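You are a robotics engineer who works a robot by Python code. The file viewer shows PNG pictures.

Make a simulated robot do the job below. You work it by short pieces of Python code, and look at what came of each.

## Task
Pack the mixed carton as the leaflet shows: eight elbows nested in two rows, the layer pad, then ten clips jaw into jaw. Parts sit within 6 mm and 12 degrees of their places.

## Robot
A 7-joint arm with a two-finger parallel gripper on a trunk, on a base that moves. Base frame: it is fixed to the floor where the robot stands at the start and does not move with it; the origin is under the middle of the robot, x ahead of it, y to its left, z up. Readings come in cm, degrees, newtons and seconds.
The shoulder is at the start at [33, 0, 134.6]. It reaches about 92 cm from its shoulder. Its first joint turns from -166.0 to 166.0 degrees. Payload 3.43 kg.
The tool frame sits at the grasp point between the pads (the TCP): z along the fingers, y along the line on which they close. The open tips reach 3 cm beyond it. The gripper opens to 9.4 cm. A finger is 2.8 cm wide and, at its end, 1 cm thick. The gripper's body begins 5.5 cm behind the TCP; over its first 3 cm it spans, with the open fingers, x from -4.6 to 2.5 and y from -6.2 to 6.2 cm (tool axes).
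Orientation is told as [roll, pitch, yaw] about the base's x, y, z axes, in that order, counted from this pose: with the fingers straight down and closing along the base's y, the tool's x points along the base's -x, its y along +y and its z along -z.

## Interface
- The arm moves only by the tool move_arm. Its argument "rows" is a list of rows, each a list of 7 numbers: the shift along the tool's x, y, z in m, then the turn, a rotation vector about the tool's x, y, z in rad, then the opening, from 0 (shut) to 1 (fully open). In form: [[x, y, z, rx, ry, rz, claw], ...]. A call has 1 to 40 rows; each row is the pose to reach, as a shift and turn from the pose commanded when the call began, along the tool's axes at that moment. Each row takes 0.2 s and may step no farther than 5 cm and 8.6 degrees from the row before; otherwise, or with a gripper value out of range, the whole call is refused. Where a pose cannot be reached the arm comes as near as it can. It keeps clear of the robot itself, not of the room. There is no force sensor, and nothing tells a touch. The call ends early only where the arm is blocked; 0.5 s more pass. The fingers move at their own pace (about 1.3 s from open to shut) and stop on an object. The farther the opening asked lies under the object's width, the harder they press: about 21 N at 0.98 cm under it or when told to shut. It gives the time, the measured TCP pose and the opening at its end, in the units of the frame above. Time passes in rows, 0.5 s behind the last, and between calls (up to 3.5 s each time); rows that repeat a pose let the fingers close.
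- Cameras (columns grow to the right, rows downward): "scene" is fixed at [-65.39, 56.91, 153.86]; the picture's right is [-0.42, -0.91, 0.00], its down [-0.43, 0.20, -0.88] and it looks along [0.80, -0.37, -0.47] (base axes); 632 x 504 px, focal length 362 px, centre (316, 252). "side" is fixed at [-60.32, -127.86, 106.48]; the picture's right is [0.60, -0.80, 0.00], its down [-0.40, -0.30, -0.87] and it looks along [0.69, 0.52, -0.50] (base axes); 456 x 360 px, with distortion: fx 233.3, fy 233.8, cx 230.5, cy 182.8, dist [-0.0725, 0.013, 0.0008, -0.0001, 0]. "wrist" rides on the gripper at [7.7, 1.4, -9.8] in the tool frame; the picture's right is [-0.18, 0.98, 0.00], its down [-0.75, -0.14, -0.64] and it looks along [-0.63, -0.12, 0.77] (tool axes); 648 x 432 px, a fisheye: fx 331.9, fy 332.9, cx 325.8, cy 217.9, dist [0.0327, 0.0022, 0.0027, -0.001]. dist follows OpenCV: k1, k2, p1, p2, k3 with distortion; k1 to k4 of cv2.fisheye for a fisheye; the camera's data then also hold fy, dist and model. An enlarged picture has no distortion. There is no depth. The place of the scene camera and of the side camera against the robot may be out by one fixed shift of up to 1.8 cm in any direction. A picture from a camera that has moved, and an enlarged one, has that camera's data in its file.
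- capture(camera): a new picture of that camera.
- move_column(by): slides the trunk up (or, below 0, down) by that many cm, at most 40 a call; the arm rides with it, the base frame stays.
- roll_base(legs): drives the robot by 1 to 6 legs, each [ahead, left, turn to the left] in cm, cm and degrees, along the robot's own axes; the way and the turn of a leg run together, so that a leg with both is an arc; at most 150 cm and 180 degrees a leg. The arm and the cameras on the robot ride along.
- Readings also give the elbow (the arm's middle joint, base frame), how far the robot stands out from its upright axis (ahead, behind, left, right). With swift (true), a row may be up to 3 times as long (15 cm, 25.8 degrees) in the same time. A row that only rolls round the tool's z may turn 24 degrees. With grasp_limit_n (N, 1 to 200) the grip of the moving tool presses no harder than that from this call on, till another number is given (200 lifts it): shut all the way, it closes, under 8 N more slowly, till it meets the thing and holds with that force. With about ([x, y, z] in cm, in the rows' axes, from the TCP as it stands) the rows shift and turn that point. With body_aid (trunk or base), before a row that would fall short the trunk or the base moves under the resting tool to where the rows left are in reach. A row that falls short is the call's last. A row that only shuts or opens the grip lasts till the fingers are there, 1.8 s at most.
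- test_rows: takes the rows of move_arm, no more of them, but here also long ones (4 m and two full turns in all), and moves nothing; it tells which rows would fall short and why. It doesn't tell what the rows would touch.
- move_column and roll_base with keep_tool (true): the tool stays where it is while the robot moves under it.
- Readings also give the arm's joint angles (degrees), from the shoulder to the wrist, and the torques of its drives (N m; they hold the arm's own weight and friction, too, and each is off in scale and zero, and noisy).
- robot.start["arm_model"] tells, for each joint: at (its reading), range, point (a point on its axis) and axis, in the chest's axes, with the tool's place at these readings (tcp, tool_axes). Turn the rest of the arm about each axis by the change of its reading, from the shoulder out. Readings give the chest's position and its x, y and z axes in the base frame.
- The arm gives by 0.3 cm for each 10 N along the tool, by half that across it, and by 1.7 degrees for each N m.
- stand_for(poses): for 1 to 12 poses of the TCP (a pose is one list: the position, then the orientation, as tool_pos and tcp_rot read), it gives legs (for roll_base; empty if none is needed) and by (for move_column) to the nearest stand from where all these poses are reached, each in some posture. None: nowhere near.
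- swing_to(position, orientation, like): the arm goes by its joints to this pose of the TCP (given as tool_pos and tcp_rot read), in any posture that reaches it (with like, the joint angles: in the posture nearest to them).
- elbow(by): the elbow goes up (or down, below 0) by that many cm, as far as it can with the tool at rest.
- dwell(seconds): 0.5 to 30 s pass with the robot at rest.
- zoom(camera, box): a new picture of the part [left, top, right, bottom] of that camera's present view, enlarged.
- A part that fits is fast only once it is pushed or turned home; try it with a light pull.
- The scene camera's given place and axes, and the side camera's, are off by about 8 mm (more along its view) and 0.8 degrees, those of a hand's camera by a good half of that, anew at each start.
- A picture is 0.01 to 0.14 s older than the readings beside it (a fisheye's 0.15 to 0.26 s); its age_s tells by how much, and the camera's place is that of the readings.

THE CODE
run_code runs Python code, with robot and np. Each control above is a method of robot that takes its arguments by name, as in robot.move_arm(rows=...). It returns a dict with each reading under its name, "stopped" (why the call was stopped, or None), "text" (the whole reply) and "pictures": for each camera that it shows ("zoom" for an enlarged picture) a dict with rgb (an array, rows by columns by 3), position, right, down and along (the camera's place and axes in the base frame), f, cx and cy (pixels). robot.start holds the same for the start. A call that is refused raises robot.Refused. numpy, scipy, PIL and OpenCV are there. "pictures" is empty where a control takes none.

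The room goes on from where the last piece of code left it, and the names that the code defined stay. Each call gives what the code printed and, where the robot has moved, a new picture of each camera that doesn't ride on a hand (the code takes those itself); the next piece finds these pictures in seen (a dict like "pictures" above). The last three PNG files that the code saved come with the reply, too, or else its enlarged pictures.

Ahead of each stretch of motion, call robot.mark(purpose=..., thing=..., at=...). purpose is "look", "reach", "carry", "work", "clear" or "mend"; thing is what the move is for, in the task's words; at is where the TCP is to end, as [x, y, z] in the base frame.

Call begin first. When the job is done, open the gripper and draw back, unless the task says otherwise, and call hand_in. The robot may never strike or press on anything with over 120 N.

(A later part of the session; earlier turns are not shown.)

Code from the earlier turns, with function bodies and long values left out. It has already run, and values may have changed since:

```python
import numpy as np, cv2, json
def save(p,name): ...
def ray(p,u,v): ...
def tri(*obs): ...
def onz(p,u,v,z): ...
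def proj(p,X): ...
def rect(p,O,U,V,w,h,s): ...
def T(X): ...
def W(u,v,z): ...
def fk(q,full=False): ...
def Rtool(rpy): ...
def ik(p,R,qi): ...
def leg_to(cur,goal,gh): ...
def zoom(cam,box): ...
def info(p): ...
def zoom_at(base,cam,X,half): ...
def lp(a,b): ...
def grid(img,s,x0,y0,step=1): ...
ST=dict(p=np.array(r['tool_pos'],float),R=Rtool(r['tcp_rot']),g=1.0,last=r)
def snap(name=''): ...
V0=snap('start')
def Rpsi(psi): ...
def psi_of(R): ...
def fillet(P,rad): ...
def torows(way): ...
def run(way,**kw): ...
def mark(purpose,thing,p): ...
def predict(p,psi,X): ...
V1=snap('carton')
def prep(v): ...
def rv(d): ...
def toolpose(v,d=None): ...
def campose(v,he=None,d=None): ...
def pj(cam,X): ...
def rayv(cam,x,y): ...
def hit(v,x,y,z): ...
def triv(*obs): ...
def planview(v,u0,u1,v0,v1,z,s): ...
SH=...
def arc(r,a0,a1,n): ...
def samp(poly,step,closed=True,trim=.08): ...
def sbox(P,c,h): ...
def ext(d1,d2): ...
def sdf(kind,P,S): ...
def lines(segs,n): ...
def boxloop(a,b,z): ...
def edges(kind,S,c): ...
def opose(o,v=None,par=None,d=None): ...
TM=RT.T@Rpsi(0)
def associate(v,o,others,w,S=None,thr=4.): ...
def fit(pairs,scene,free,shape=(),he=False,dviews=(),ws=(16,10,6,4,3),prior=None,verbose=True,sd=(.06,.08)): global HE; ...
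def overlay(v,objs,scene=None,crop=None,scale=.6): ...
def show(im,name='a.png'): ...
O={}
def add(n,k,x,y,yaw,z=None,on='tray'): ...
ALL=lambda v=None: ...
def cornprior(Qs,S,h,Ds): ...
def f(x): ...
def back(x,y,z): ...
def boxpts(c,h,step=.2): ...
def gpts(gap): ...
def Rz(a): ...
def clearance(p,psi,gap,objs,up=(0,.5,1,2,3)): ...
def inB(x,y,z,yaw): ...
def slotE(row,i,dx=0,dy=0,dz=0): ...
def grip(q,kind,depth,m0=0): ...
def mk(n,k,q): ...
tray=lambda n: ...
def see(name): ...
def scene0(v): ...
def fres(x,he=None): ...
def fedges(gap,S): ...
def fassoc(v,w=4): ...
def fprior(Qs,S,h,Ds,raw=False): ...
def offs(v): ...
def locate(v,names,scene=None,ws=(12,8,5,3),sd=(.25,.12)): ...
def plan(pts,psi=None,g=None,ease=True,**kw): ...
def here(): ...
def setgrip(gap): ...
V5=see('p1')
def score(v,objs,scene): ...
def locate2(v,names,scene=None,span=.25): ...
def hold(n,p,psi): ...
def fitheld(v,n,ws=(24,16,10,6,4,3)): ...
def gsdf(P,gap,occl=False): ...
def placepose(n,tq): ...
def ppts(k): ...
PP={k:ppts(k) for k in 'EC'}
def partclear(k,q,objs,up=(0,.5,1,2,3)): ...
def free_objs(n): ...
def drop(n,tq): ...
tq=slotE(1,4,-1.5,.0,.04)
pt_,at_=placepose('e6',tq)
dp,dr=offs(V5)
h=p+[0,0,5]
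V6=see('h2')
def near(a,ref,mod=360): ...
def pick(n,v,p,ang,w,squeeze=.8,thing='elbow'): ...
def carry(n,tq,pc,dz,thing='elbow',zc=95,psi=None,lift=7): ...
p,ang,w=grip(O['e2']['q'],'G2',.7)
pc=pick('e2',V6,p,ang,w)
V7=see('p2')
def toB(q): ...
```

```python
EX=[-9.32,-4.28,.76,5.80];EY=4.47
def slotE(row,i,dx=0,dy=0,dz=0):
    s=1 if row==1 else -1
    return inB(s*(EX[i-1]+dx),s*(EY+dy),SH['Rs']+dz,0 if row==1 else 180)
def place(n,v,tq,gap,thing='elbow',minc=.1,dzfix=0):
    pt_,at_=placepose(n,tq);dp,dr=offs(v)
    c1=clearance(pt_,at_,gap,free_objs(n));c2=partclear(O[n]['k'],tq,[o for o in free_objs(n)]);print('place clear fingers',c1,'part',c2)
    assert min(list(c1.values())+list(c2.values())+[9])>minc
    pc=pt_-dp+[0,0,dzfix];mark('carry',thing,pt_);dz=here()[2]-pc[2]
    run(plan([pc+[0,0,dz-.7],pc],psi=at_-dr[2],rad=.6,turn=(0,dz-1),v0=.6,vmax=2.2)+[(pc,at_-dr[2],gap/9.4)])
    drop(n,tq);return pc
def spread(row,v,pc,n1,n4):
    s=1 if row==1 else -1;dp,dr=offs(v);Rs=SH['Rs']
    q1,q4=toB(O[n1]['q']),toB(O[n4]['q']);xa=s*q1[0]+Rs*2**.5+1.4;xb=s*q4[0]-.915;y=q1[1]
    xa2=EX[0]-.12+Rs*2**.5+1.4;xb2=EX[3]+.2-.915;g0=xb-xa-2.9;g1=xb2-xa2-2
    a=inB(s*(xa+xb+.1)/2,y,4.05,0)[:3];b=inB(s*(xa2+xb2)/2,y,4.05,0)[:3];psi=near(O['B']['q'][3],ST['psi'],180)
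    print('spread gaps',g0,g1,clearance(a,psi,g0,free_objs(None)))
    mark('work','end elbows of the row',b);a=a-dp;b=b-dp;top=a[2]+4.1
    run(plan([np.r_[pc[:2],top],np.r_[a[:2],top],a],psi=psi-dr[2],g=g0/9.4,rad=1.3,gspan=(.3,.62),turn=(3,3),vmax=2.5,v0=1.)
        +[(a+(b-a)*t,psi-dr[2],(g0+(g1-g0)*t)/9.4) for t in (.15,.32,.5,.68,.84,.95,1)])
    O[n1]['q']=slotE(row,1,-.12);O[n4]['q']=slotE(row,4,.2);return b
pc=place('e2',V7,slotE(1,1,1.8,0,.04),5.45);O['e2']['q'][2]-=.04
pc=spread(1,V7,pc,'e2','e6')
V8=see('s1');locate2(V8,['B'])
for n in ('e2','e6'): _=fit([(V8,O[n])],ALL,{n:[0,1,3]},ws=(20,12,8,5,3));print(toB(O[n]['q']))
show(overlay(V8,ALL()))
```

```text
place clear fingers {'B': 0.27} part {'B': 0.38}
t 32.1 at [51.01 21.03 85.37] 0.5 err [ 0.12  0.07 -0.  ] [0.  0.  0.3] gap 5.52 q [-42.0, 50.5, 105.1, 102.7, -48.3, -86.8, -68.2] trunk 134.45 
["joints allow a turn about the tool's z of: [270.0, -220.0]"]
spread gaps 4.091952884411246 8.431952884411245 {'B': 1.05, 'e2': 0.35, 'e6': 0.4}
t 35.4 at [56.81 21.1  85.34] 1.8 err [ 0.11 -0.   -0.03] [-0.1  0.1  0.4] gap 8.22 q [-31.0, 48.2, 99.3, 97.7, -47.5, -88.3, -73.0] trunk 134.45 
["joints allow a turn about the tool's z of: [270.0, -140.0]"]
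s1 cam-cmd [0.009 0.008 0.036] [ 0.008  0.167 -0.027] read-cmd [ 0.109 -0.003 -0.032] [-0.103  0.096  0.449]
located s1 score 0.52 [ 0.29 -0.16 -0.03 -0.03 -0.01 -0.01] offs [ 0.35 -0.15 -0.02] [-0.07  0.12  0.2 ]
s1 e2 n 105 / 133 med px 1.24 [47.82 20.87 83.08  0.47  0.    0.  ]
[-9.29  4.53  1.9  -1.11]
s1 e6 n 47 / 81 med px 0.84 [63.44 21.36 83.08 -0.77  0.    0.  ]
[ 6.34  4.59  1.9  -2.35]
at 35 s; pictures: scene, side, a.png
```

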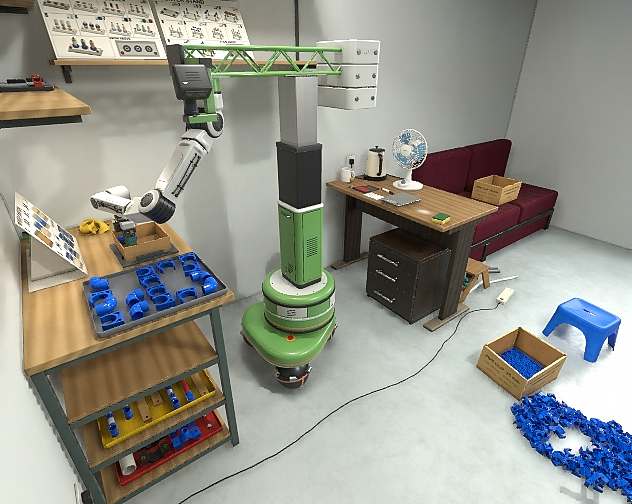

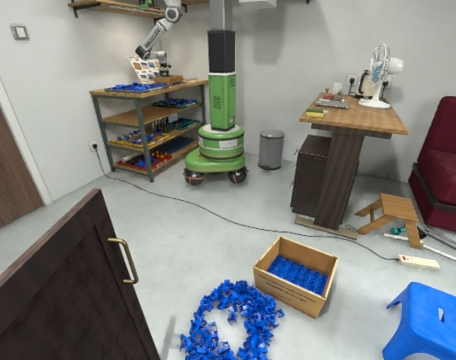

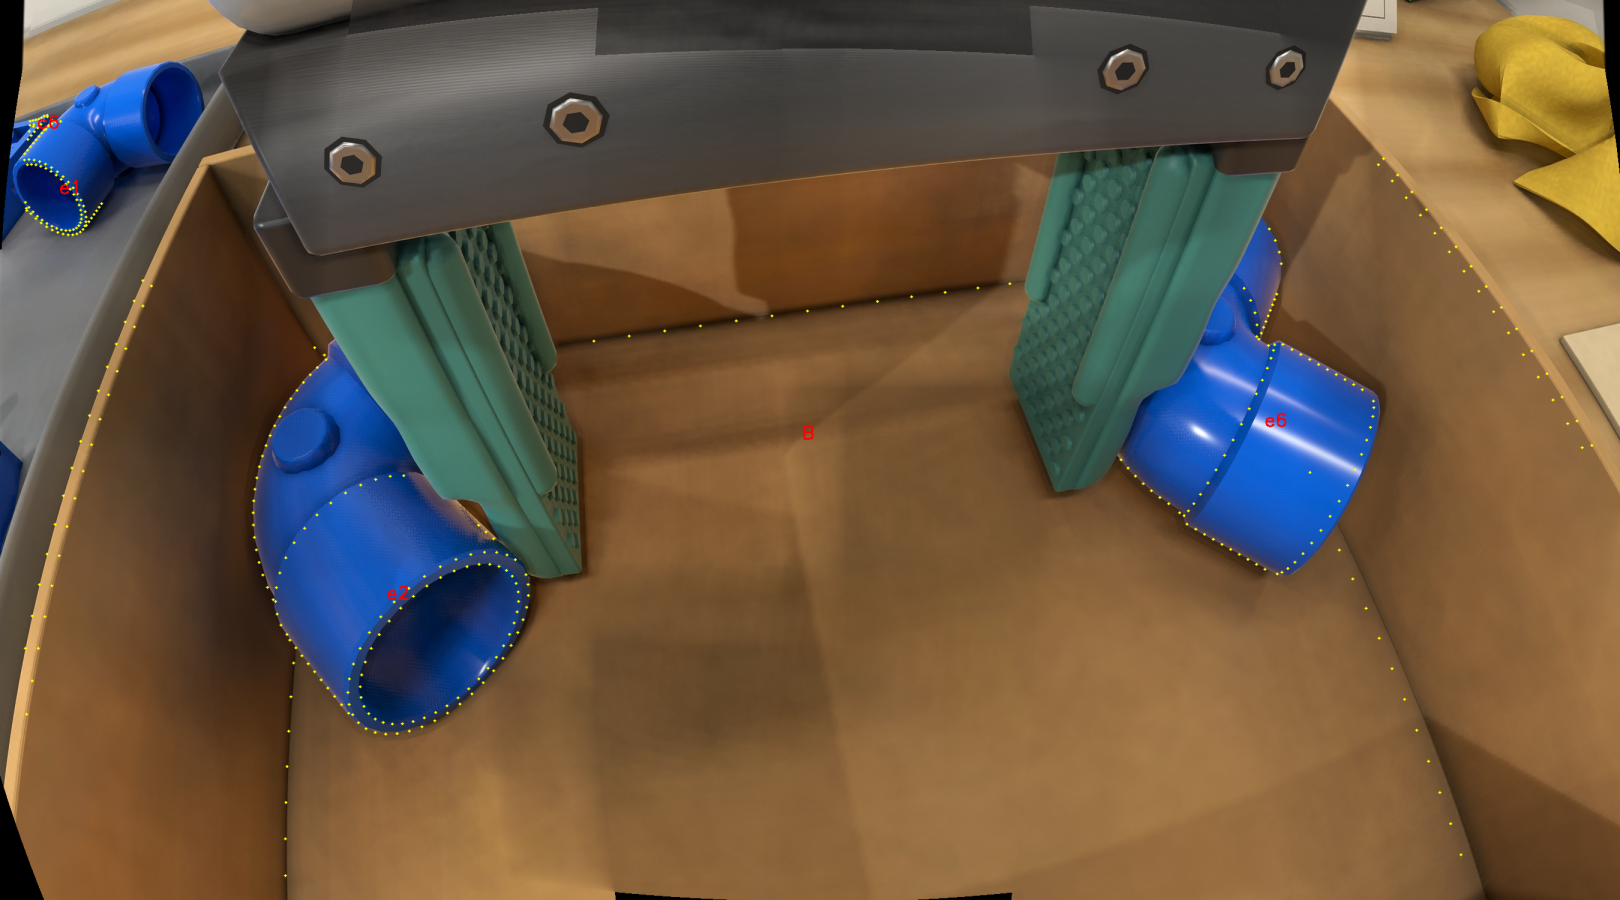

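```python
def locate2(v,names,scene=None,span=.22,good=.75):
    scene=scene or ALL;objs=[O[n] for n in names];res=[]
    for dz in (0,-.25,.25):
      for dx,dy in [(0,0),(span,0),(-span,0),(0,span),(0,-span)]:
        v['d']=np.array([dx,dy,dz,0,0,0.]);fit([(v,o) for o in objs],scene,{},dviews=(v,),ws=(12,7,4,3),sd=(.25,.15),verbose=False)
        res.append((score(v,objs,scene(v)),v['d'].copy()))
        if res[-1][0]>good or (len(res)>=2 and len(objs)>2 and res[-1][0]>.58): break
      else: continue
      break
    best=max(res,key=lambda x:x[0]);v['d']=best[1];print('located',v['name'],'score %.2f'%best[0],v['d'].round(2),'offs',*[x.round(2) for x in offs(v)])
    return res
res=locate2(V8,['B']);print([(round(a,2),b[:3].round(2).tolist()) for a,b in res])
for n in ('e2','e6'): _=fit([(V8,O[n])],ALL,{n:[0,1,3]},ws=(20,12,8,5,3));print(toB(O[n]['q']))
show(overlay(V8,ALL()))
```

```text
located s1 score 0.51 [ 0.29 -0.07 -0.03 -0.03 -0.02 -0.01] offs [ 0.35 -0.07 -0.02] [-0.08  0.12  0.2 ]
[(np.float64(0.45), [0.02, -0.08, -0.03]), (np.float64(0.51), [0.29, -0.07, -0.03]), (np.float64(0.38), [0.04, -0.07, -0.04]), (np.float64(0.39), [0.01, 0.03, -0.03]), (np.float64(0.45), [0.02, -0.08, -0.03]), (np.float64(0.39), [0.03, 0.02, -0.24]), (np.float64(0.4), [0.31, 0.01, -0.22]), (np.float64(0.26), [-0.25, 0.02, -0.24]), (np.float64(0.39), [0.03, 0.1, -0.24]), (np.float64(0.37), [0.04, -0.13, -0.24]), (np.float64(0.22), [-0.27, -0.01, 0.33]), (np.float64(0.4), [0.01, 0.03, -0.03]), (np.float64(0.22), [-0.27, -0.01, 0.33]), (np.float64(0.28), [0.11, -0.06, 0.09]), (np.float64(0.22), [0.05, -0.21, 0.13])]
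s1 e2 n 107 / 133 med px 1.27 [47.82 20.95 83.08  0.46  0.    0.  ]
[-9.29  4.62  1.9  -1.12]
s1 e6 n 80 / 81 med px 0.79 [63.51 21.32 83.08  1.34  0.    0.  ]
[ 6.4   4.55  1.9  -0.24]
at 35 s; pictures: a.png
```

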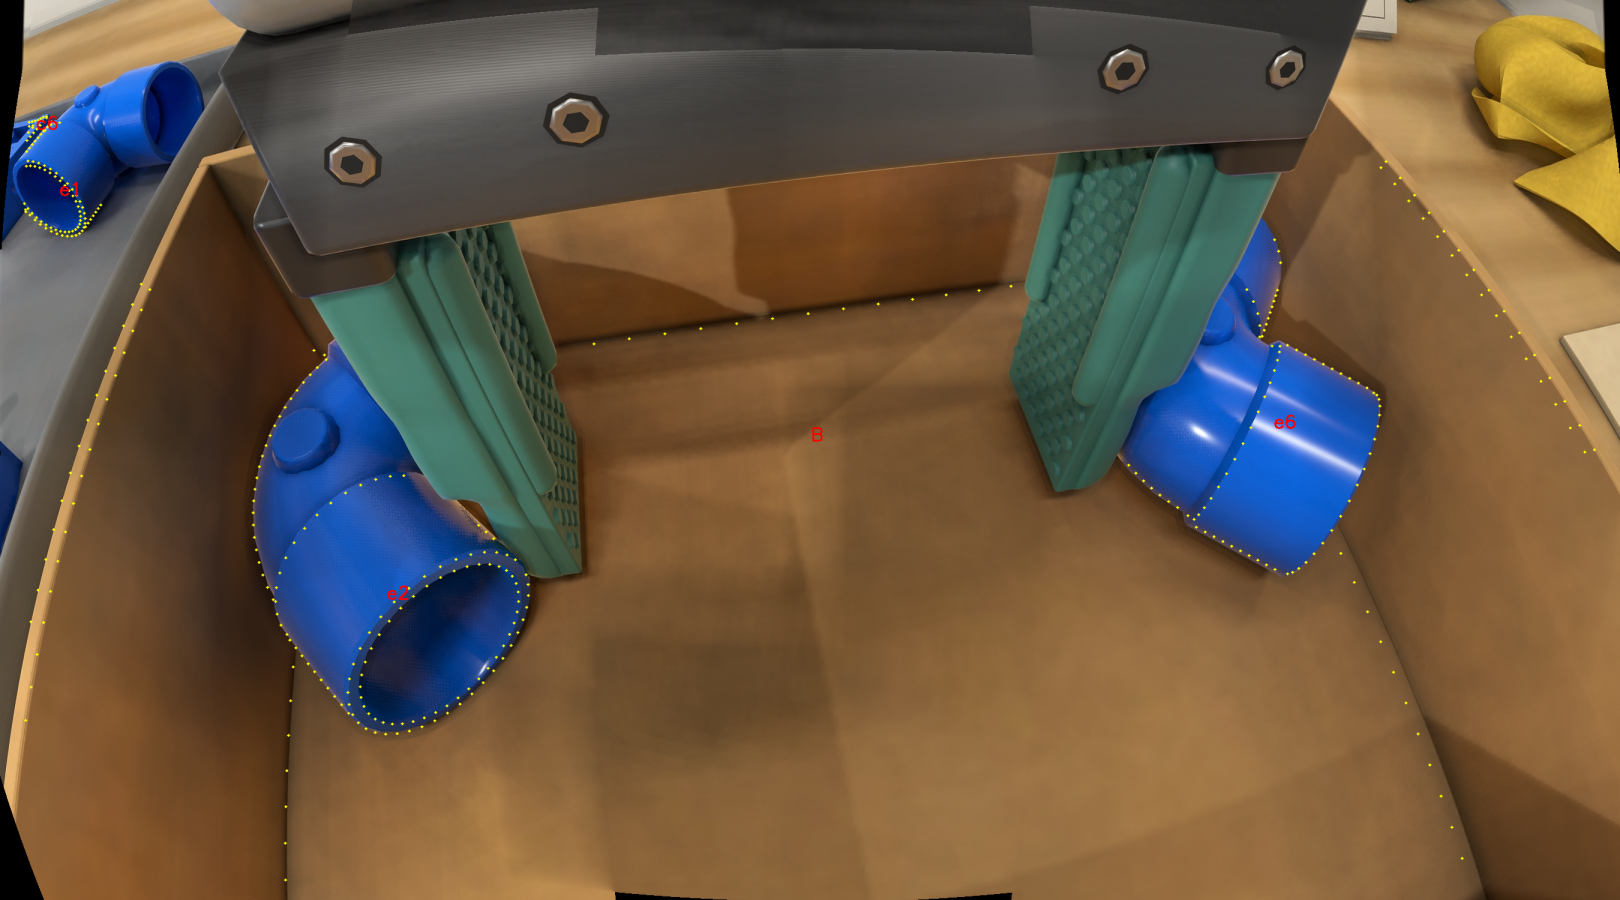

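```python
oo=dict(O['e2'],q=O['e2']['q'].copy());_=fit([(V8,oo)],[oo],{'e2':[0,1,2,3]},ws=(8,5,3));print(toB(oo['q']))
V8['d']=np.array([.15,-.1,-.03,0,0,0])
def strip(v,x0,x1,y0,y1,z,s=100):
    jj,ii=np.meshgrid(np.arange(int((x1-x0)*s)),np.arange(int((y1-y0)*s)));b=O['B']['q']
    X=np.stack([x0+jj/s,y1-ii/s,np.full(jj.shape,z,float)],-1)@Rz(b[3]).T+b[:3];uv=pj(campose(v),X).astype(np.float32)
    im=cv2.remap(v['F'],uv[...,0],uv[...,1],cv2.INTER_CUBIC)
    for x in (-SH['ca'],SH['ca'],-SH['ca']-SH['ct'],SH['ca']+SH['ct']):
        j=int(round((x-x0)*s))
        if 0<=j<im.shape[1]: im[::8,j]=(0,0,255)
    im[-2:]=0;im[:,-2:]=0
    return im
H=SH['cH']
show(np.vstack([np.hstack([strip(v,-11.5,-9.5,yy,yy+2,H),strip(v,-11.5,-9.5,yy-1,yy+1,0),strip(v,9.5,11.5,yy-1,yy+1,0),strip(v,9.5,11.5,yy,yy+2,H)]) for v,yy in ((V0,5),(V1,-6),(V5,1),(V7,0),(V8,-1))]))
```

```text
s1 e2 n 112 / 130 med px 0.45 [47.96 20.94 83.26 -0.55  0.    0.  ]
[-9.15  4.6   2.09 -2.13]
at 35 s; pictures: a.png
```

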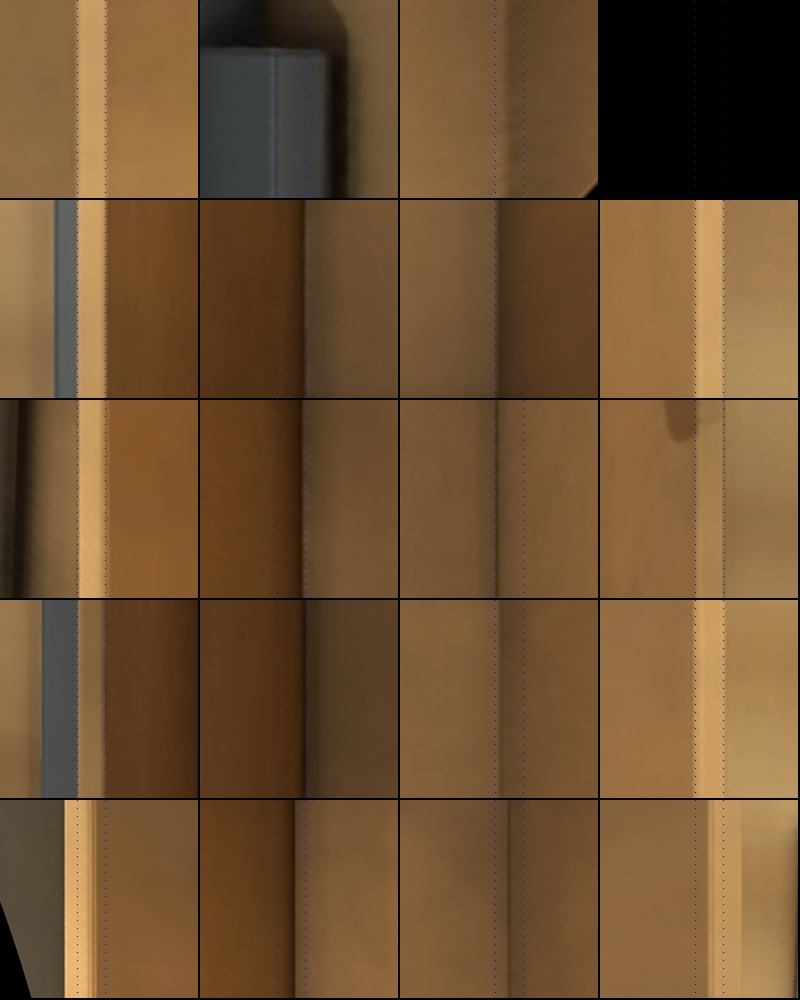

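```python
for d0 in ([.15,-.1,-.17],[.15,-.05,-.12],[.15,0,-.17]):
    V8['d']=np.r_[d0,0,0,0];_=fit([(V8,O['B'])],ALL,{},dviews=(V8,),ws=(6,4,3),sd=(.25,.15));print(score(V8,[O['B']],ALL()))
for n in ('e2','e6'): _=fit([(V8,O[n])],ALL,{n:[0,1,3]},ws=(12,8,5,3));print(toB(O[n]['q']))
show(overlay(V8,ALL()))
```

```text
s1 B n 82 / 93 med px 0.51 [57.23 16.6  81.18  1.58  0.    0.  ]
s1 [ 0.173 -0.074 -0.126 -0.007  0.013  0.016]
0.5163762312049248
s1 B n 78 / 91 med px 0.53 [57.23 16.6  81.18  1.58  0.    0.  ]
s1 [ 0.171  0.005 -0.125 -0.004  0.013  0.023]
0.5193928413845619
s1 B n 78 / 91 med px 0.53 [57.23 16.6  81.18  1.58  0.    0.  ]
s1 [ 0.171  0.005 -0.126 -0.004  0.013  0.022]
0.5172022150571655
s1 e2 n 116 / 132 med px 0.88 [47.78 21.03 83.08 -0.1   0.    0.  ]
[-9.33  4.69  1.9  -1.68]
s1 e6 n 83 / 85 med px 0.50 [63.29 21.35 83.08  1.19  0.    0.  ]
[ 6.19  4.58  1.9  -0.39]
at 35 s; pictures: a.png
```

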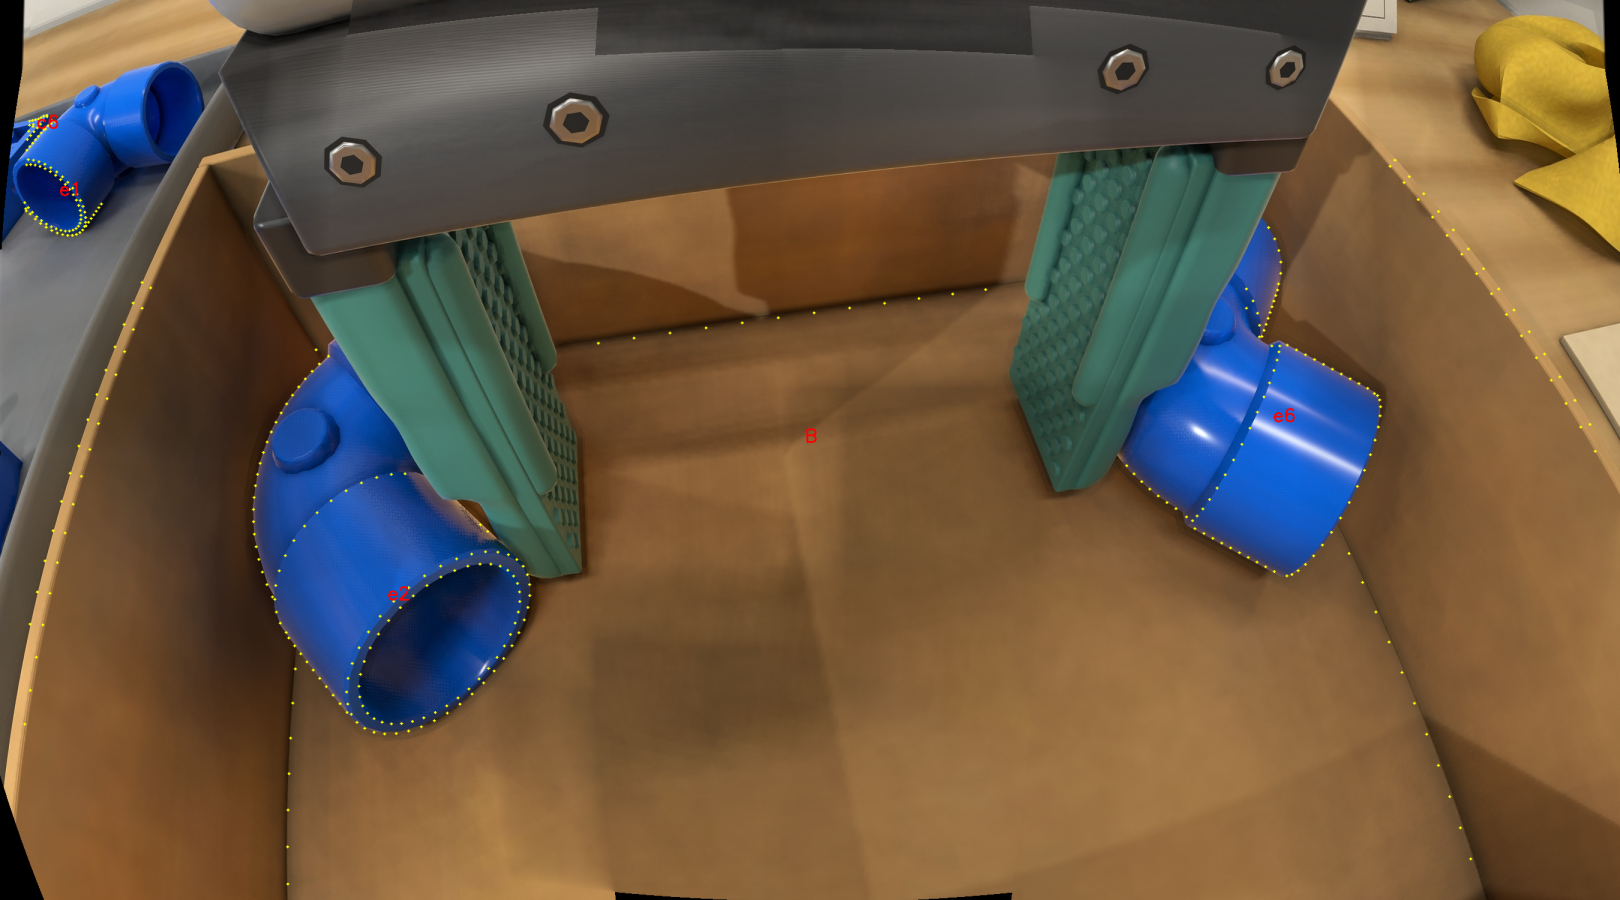

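```python
def leave(pc,p,ang,gap,thing='elbow',psi=None,dz=5,up=9,pre=(),zc=95,gspan=(.2,.8)):
    h=p+[0,0,dz];mid=np.array([41,pc[1]+(h[1]-pc[1])*(41-pc[0])/(h[0]-pc[0]),zc])
    way=plan([pc+[0,0,up],mid,h+[0,0,3],h],psi=ang if psi is None else psi,g=gap/9.4,rad=5,turn=(up-3,2),gspan=gspan)
    t=robot.test_rows(rows=torows(way[:40]))['text'];assert t.startswith('every row'),t
    mark('reach',thing,p);run(way)
def look_pick(name,n,refs,ws=(12,8,5,3)):
    v=see(name);locate2(v,refs);q=O[n]['q'].copy();_=fit([(v,O[n])],ALL,{n:[0,1,3]},ws=ws)
    print('score %.2f'%score(v,[O[n]],ALL()),'moved',(O[n]['q']-q).round(2));show(overlay(v,ALL()));return v
pc=here();mark('clear','end elbows of the row',pc+[0,0,1])
run([(pc,ST['psi'],7.5/9.4)])
p,ang,w=grip(O['e1']['q'],'G3w',.9,2.3)
leave(pc,p,ang,w+1)
V9=look_pick('h3','e1',['c6','e3','c1','e4','B'])
```

```text
t 36.2 at [56.81 21.1  85.34] 1.8 err [ 0.02  0.01 -0.08] [-0.1  0.1  0.4] gap 7.52 q [-31.2, 48.2, 99.4, 97.8, -47.4, -88.3, -73.0] trunk 134.45 
["joints allow a turn about the tool's z of: [270.0, -140.0]"]
t 39.5 at [32.59 36.66 89.27] -9.0 err [-0.    0.06 -0.09] [-0.1  0.3  0.3] gap 7.11 q [-52.2, 61.1, 95.4, 81.9, -61.7, -81.5, -24.6] trunk 134.58 
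["joints allow a turn about the tool's z of: [200.0, -180.0]"]
h3 cam-cmd [ 0.032 -0.126 -0.26 ] [0.081 0.295 0.028] read-cmd [-0.002  0.065 -0.087] [-0.053  0.312  0.282]
located h3 score 0.60 [ 0.08 -0.02 -0.03  0.05  0.01 -0.13] offs [ 0.1  -0.05 -0.21] [0.06 0.32 0.03]
h3 e1 n 194 / 207 med px 0.72 [ 31.8   39.1   82.17 -53.94   0.     0.  ]
score 0.53 moved [-0.01 -0.02  0.    0.04  0.    0.  ]
at 40 s; pictures: scene, side, a.png
```

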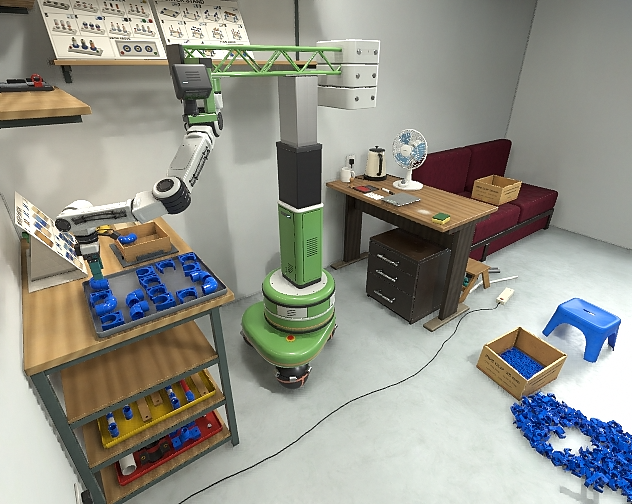

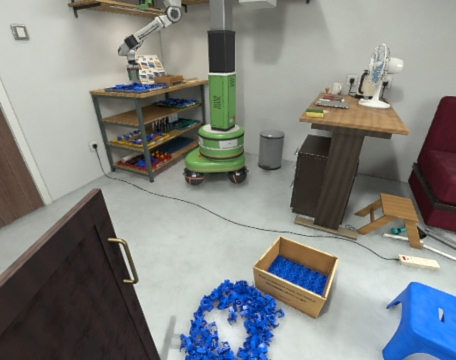

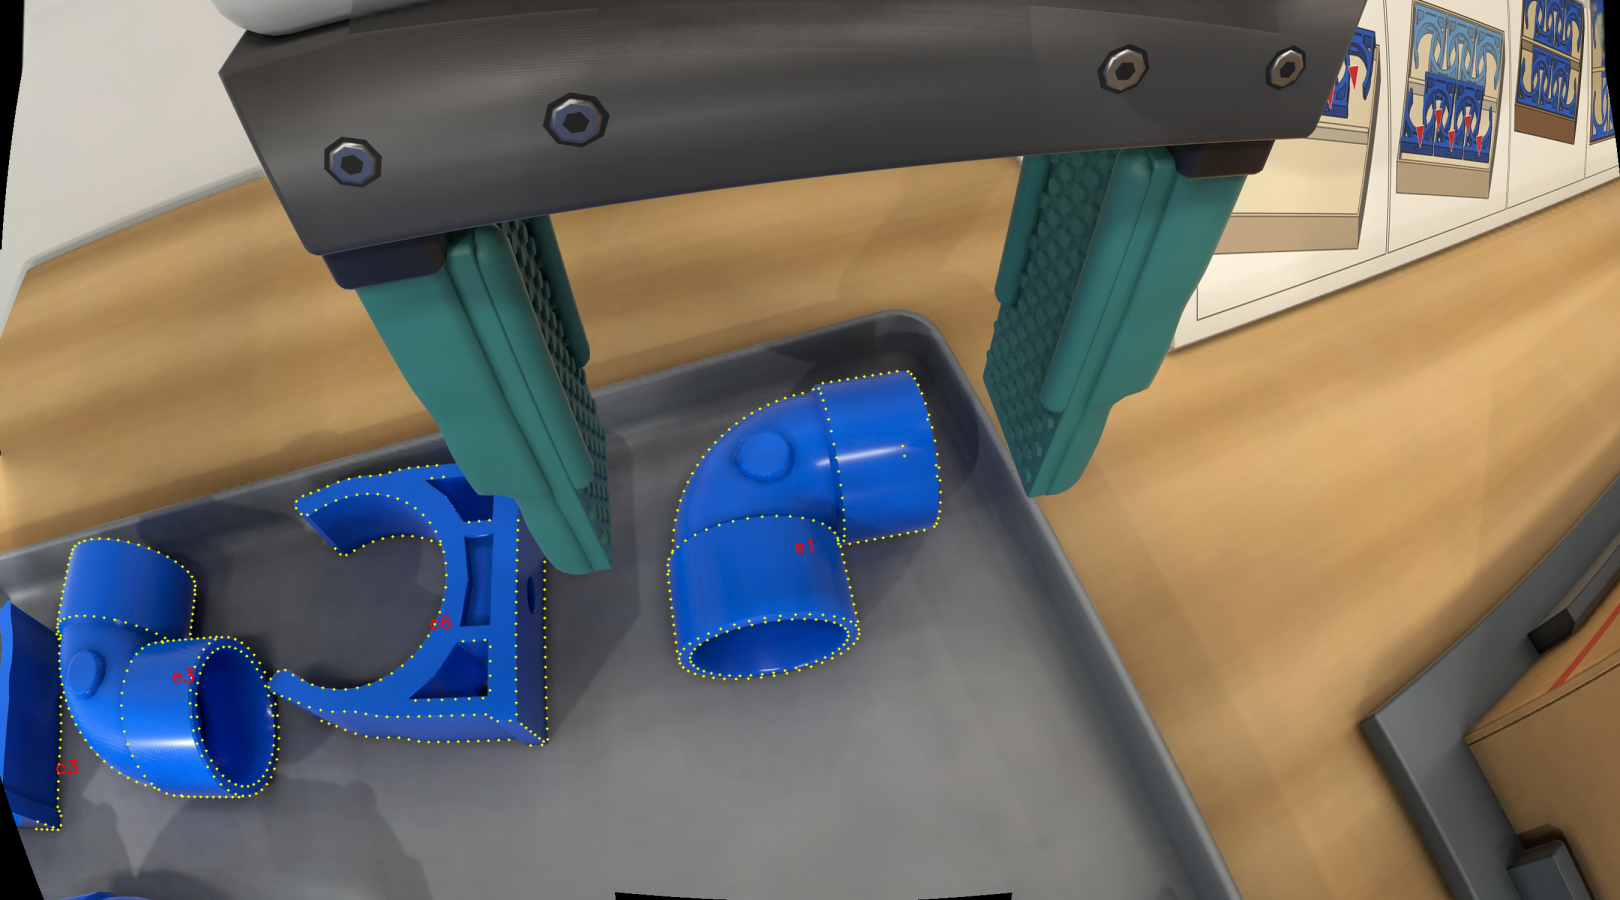

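```python
show(np.vstack([np.hstack([grid(planview(v,34,40,24,29,z,60),60,34,-29) for v in (V0,V5,V7,V9)]) for z in (81.5,82,82.5)]))
show(np.hstack([grid(planview(v,28,40,32,44,82,60),60,28,-44) for v in (V0,V9)]),'b.png')
p,ang,w=grip(O['e1']['q'],'G3w',.9,2.3);P=gpts(7.11)@(Rz(ang)@TM).T+p;P=P[P[:,2]<83];print(P.min(0),P.max(0))
```

```text
[27.871 34.556 81.267] [37.305 38.738 82.81 ]
at 40 s; pictures: a.png, b.png
```

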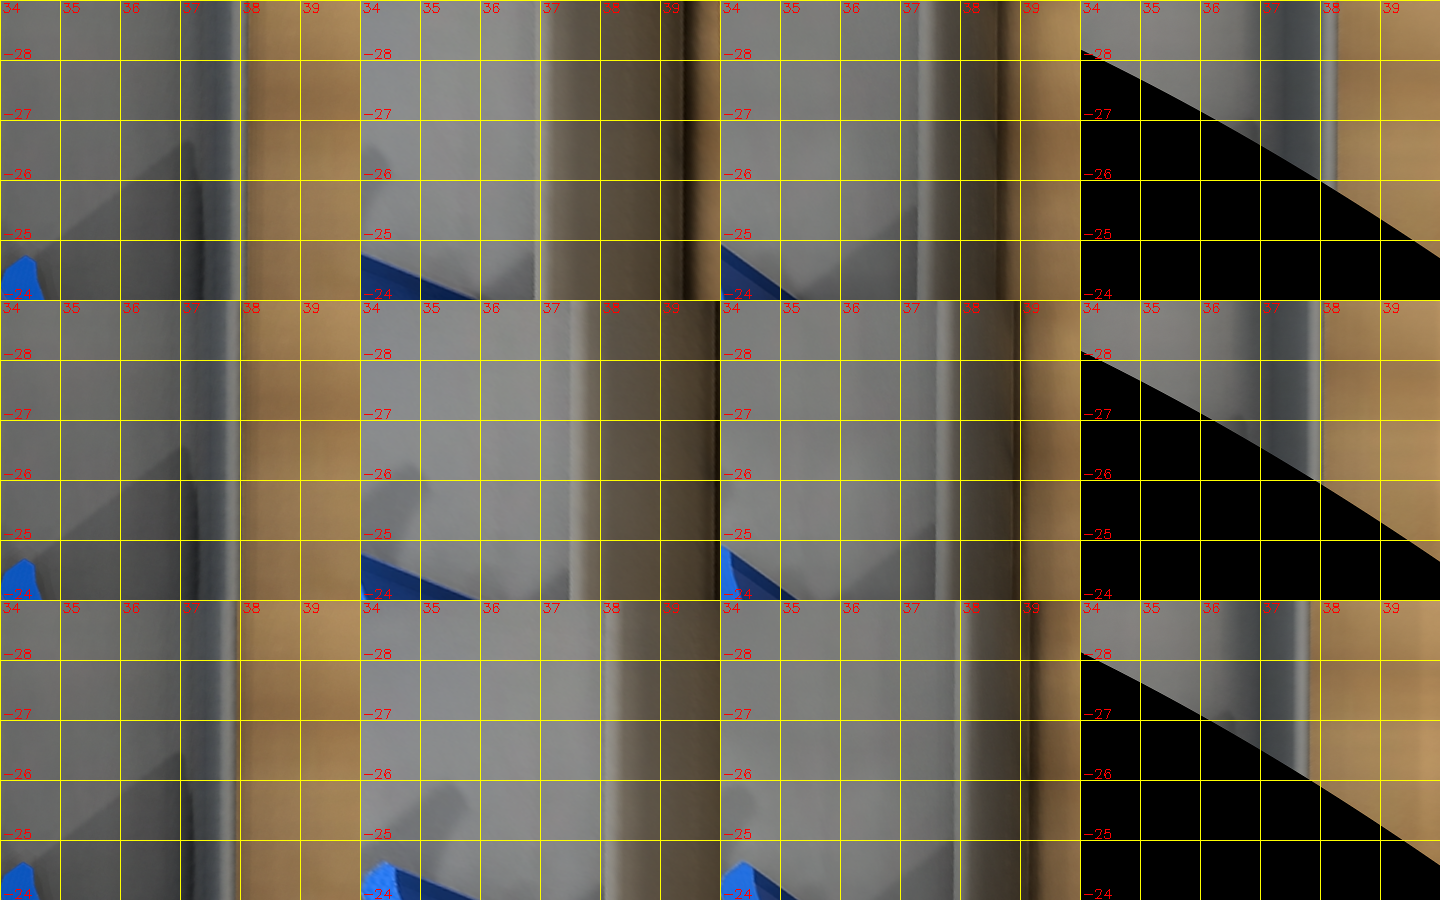

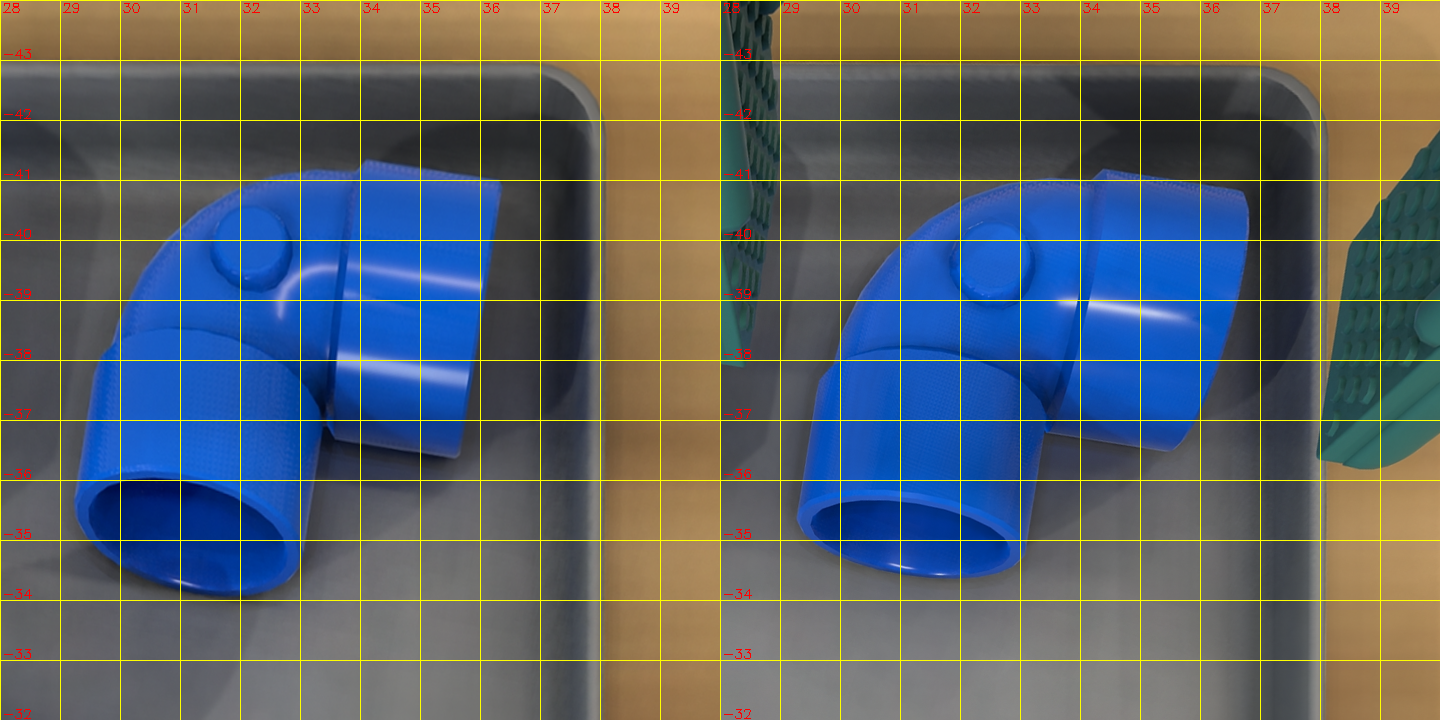

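```python
_clear=clearance
def clearance(p,psi,gap,objs,up=(0,.5,1,2,3)):
    out=_clear(p,psi,gap,objs,up)
    if p[0]<42:
        P=gpts(gap)@(Rz(psi)@TM).T+p;P=P[P[:,2]<82.5]
        if len(P):
            d=min(37.6-P[:,0].max(),P[:,0].min()-2.3,42.5-P[:,1].max(),P[:,1].min()-1.1)
            if d<1.5: out['tray']=round(float(d),2)
    return out
p,ang,w=grip(O['e1']['q'],'G3w',.9,2.3);pc=pick('e1',V9,p,ang,w,squeeze=.7)
carry('e1',slotE(1,2,.06),pc,7.7)
def look_place(name,n,refs,others=(),ws=(14,8,5,3)):
    v=see(name);fitheld(v,n,ws);locate2(v,refs)
    for m in others:
        As=fit([(v,O[m])],ALL,{m:[0,1,3]},ws=(14,8,5,3),verbose=False);print(m,toB(O[m]['q']),'n',[len(A['idx']) for A in As],'score %.2f'%score(v,[O[m]],ALL()))
    show(overlay(v,ALL()));return v
V10=look_place('p3','e1',['B'],['e2','e6'])
```

```text
pick clear {'e1': 0.49, 'tray': 0.29}
t 41.6 at [32.49 36.7  84.47] -9.0 err [ 0.02  0.03 -0.14] [0.  0.2 0.3] gap 6.06 q [-50.9, 58.1, 97.3, 75.9, -59.8, -76.6, -22.1] trunk 134.53 
["joints allow a turn about the tool's z of: [200.0, -180.0]"]
t 44.7 at [55.36 20.21 92.88] 46.6 err [ 0.02 -0.11 -0.04] [-0.2 -0.1  0.1] gap 6.06 q [-34.8, 47.6, 92.3, 109.4, -49.0, -101.2, -117.9] trunk 134.56 
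["joints allow a turn about the tool's z of: [310.0, -70.0]"]
p3 cam-cmd [-0.025  0.055 -0.102] [-0.266 -0.117 -0.145] read-cmd [ 0.015 -0.11  -0.043] [-0.21  -0.077  0.12 ]
p3 e1 n 166 / 176 med px 0.61 [ -1.17   2.23  -2.13 -44.9   -0.27   0.68]
score 0.53
located p3 score 0.58 [ 0.11 -0.06  0.07 -0.06 -0.02 -0.31] offs [ 0.1  -0.09 -0.  ] [-0.3  -0.12 -0.32]
e2 [-9.39  4.65  1.9  -2.81] n [49] score 0.63
e6 [ 6.11  4.51  1.9  -0.26] n [122] score 0.54
at 45 s; pictures: scene, side, a.png
```

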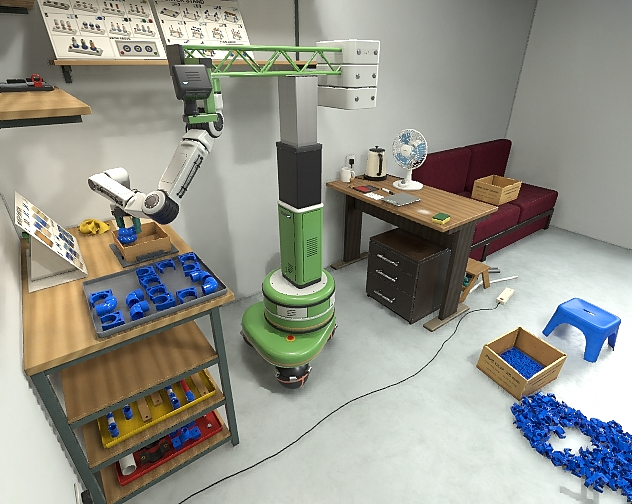

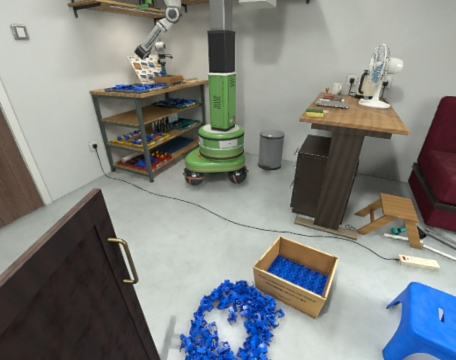

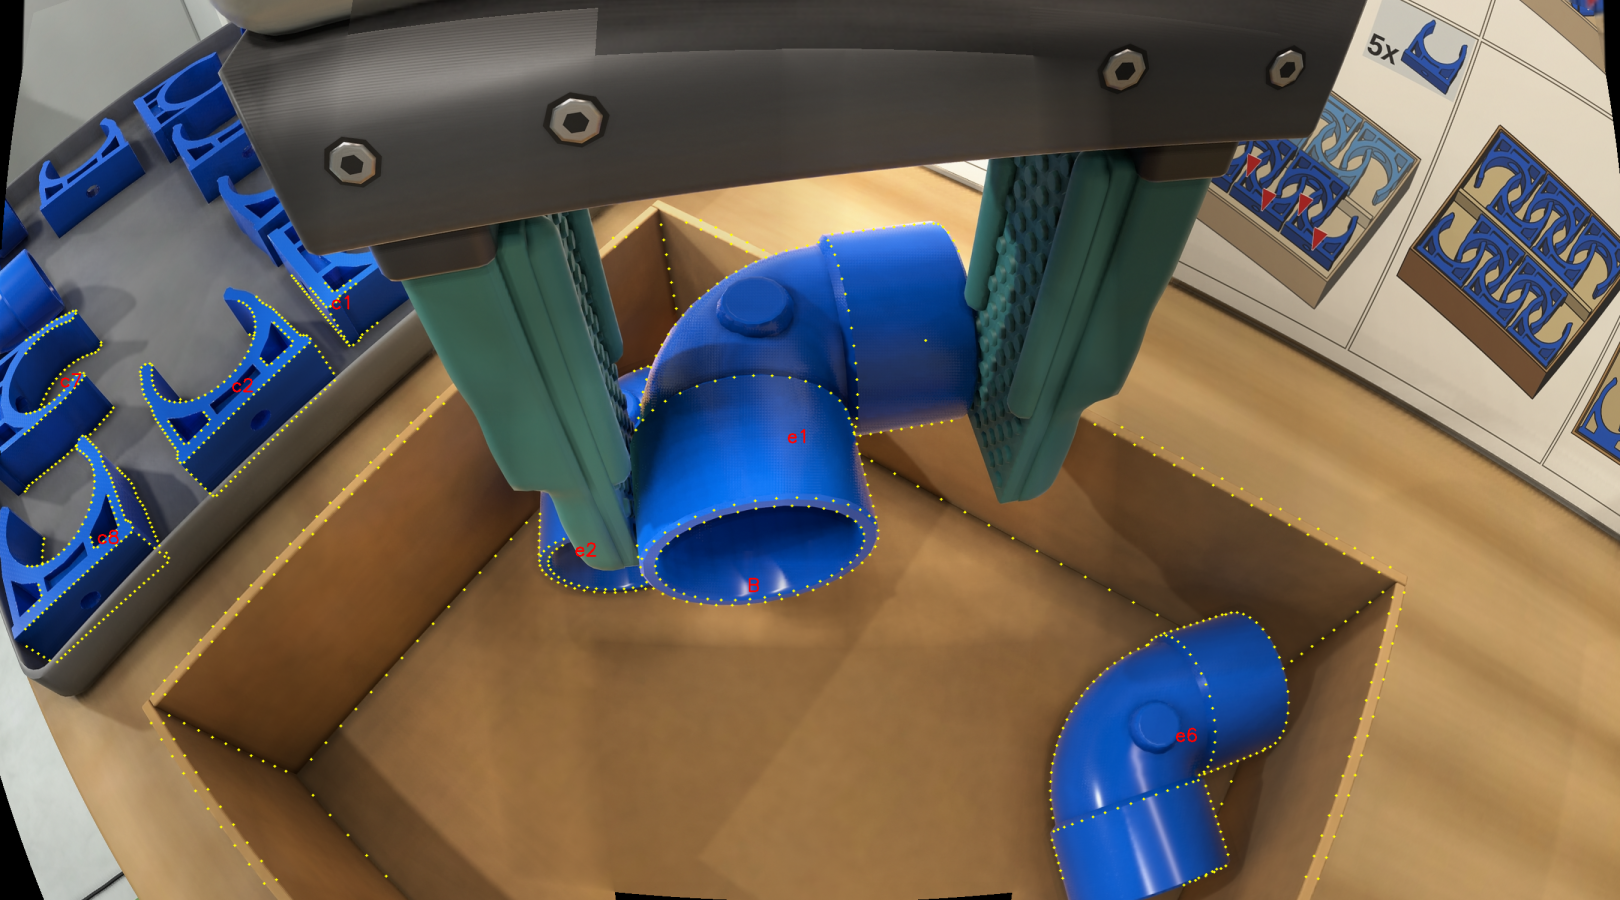

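```python
def relocate(v,refs,inside=()):
    b0=O['B']['q'].copy();loc={n:np.r_[Rz(-b0[3])@(O[n]['q'][:3]-b0[:3]),O[n]['q'][3]-b0[3]] for n in inside}
    d0=v['d'].copy();_=fit([(v,O[n]) for n in refs],ALL,{},dviews=(v,),ws=(14,8,5,3),sd=(.25,.1),verbose=False)
    O['B']['q'][:2]+=(v['d']-d0)[:2]
    _=fit([(v,O[n]) for n in refs+['B']],ALL,{'B':[0,1,3]},dviews=(v,),ws=(6,4,3),sd=(.25,.1),verbose=False)
    print('d',d0.round(2),'->',v['d'].round(2),'B moved',(O['B']['q']-b0).round(2),'score',score(v,[O[n] for n in refs],ALL()).round(2),score(v,[O['B']],ALL()).round(2))
    for n,l in loc.items(): O[n]['q']=inB(*l)
relocate(V10,['c1','c2','c7','c8'],['e2','e6'])
for m in ('e2','e6'): _=fit([(V10,O[m])],ALL,{m:[0,1,3]},ws=(6,4,3),verbose=False);print(m,toB(O[m]['q']))
print(offs(V10));show(overlay(V10,ALL()))
```

```text
d [ 0.11 -0.06  0.07 -0.06 -0.02 -0.31] -> [ 0.06  0.01  0.07 -0.06 -0.07 -0.15] B moved [-0.03  0.08  0.    0.21  0.    0.  ] score 0.67 0.59
e2 [-9.38  4.66  1.9  -2.9 ]
e6 [ 6.11  4.5   1.9  -0.33]
(array([ 0.05 , -0.017, -0.003]), array([-0.296, -0.162, -0.161]))
at 45 s; pictures: a.png
```

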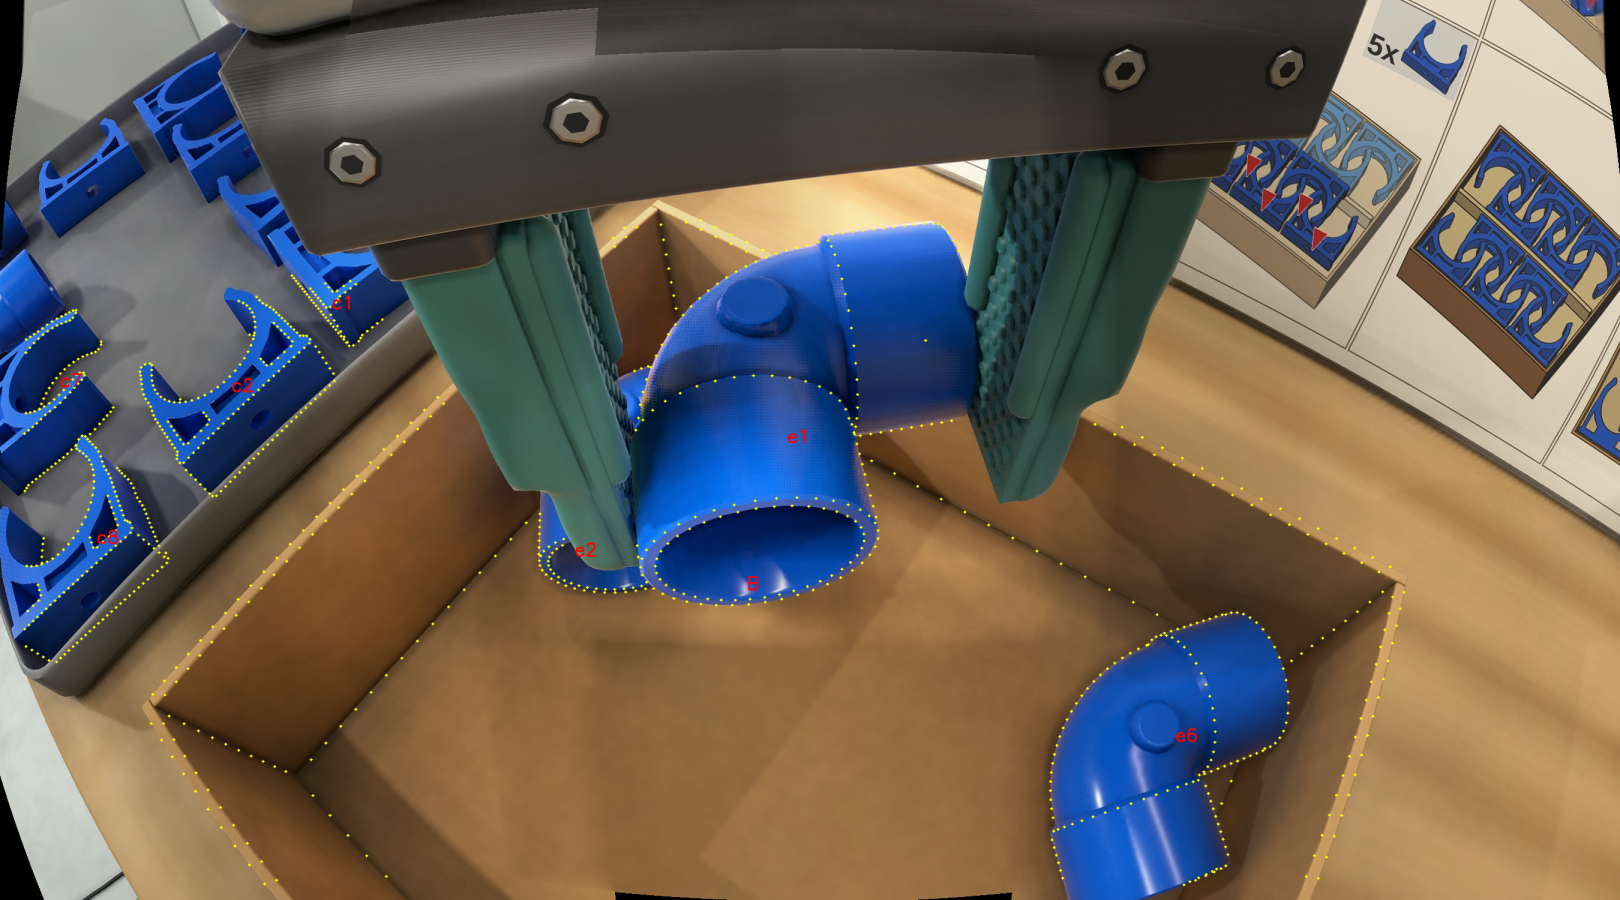

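```python
for kd,m0,dp_ in [('G3w',1.6,.35),('G3c',1.0,.35)]:
    p,ang,w=grip(O['e3']['q'],kd,dp_,m0);print(kd,p,ang,clearance(p,ang,w+.7,tray('e3')))
pc=place('e1',V10,slotE(1,2,.05,.06,.04),6.55);O['e1']['q'][2]-=.04
```

```text
Traceback (most recent call last):
  File "code41", line 4, in clearance
    out=_clear(p,psi,gap,objs,up)
  File "code22", line 15, in clearance
    q,R=opose(o)
        ~~~~~^^^
  File "code18", line 81, in opose
    tp,tR=toolpose(v,d);M=tR@TM.T;return tp+M@p,M@R
          ~~~~~~~~^^^^^
  File "code16", line 21, in toolpose
    d=v['d'] if d is None else d
      ~^^^^^
TypeError: 'NoneType' object is not subscriptable
at 45 s; pictures: none, as the robot has not moved
```

```python
for kd,m0,dp_ in [('G3w',1.6,.35),('G3c',1.0,.35)]:
    p,ang,w=grip(O['e3']['q'],kd,dp_,m0);print(kd,p,ang,clearance(p,ang,w+.7,free_objs('e3')))
pc=place('e1',V10,slotE(1,2,.05,.06,.04),6.55);O['e1']['q'][2]-=.04
```

```text
G3w [16.121 37.82  84.817] 83.67423487222078 {'e4': 1.19, 'tray': 0.14}
G3c [15.663 37.714 84.817] -6.325765127779228 {'c3': 0.89, 'c6': -0.21}
place clear fingers {'B': 0.87, 'e2': 0.27} part {'B': 0.32, 'e2': 0.15}
t 46.6 at [55.21 20.41 85.26] 46.8 err [-0.01  0.1  -0.02] [-0.2 -0.1  0.1] gap 6.54 q [-36.7, 44.1, 98.9, 100.7, -43.7, -91.6, -113.9] trunk 134.61 
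["joints allow a turn about the tool's z of: [320.0, -100.0]"]
at 47 s; pictures: scene, side
```

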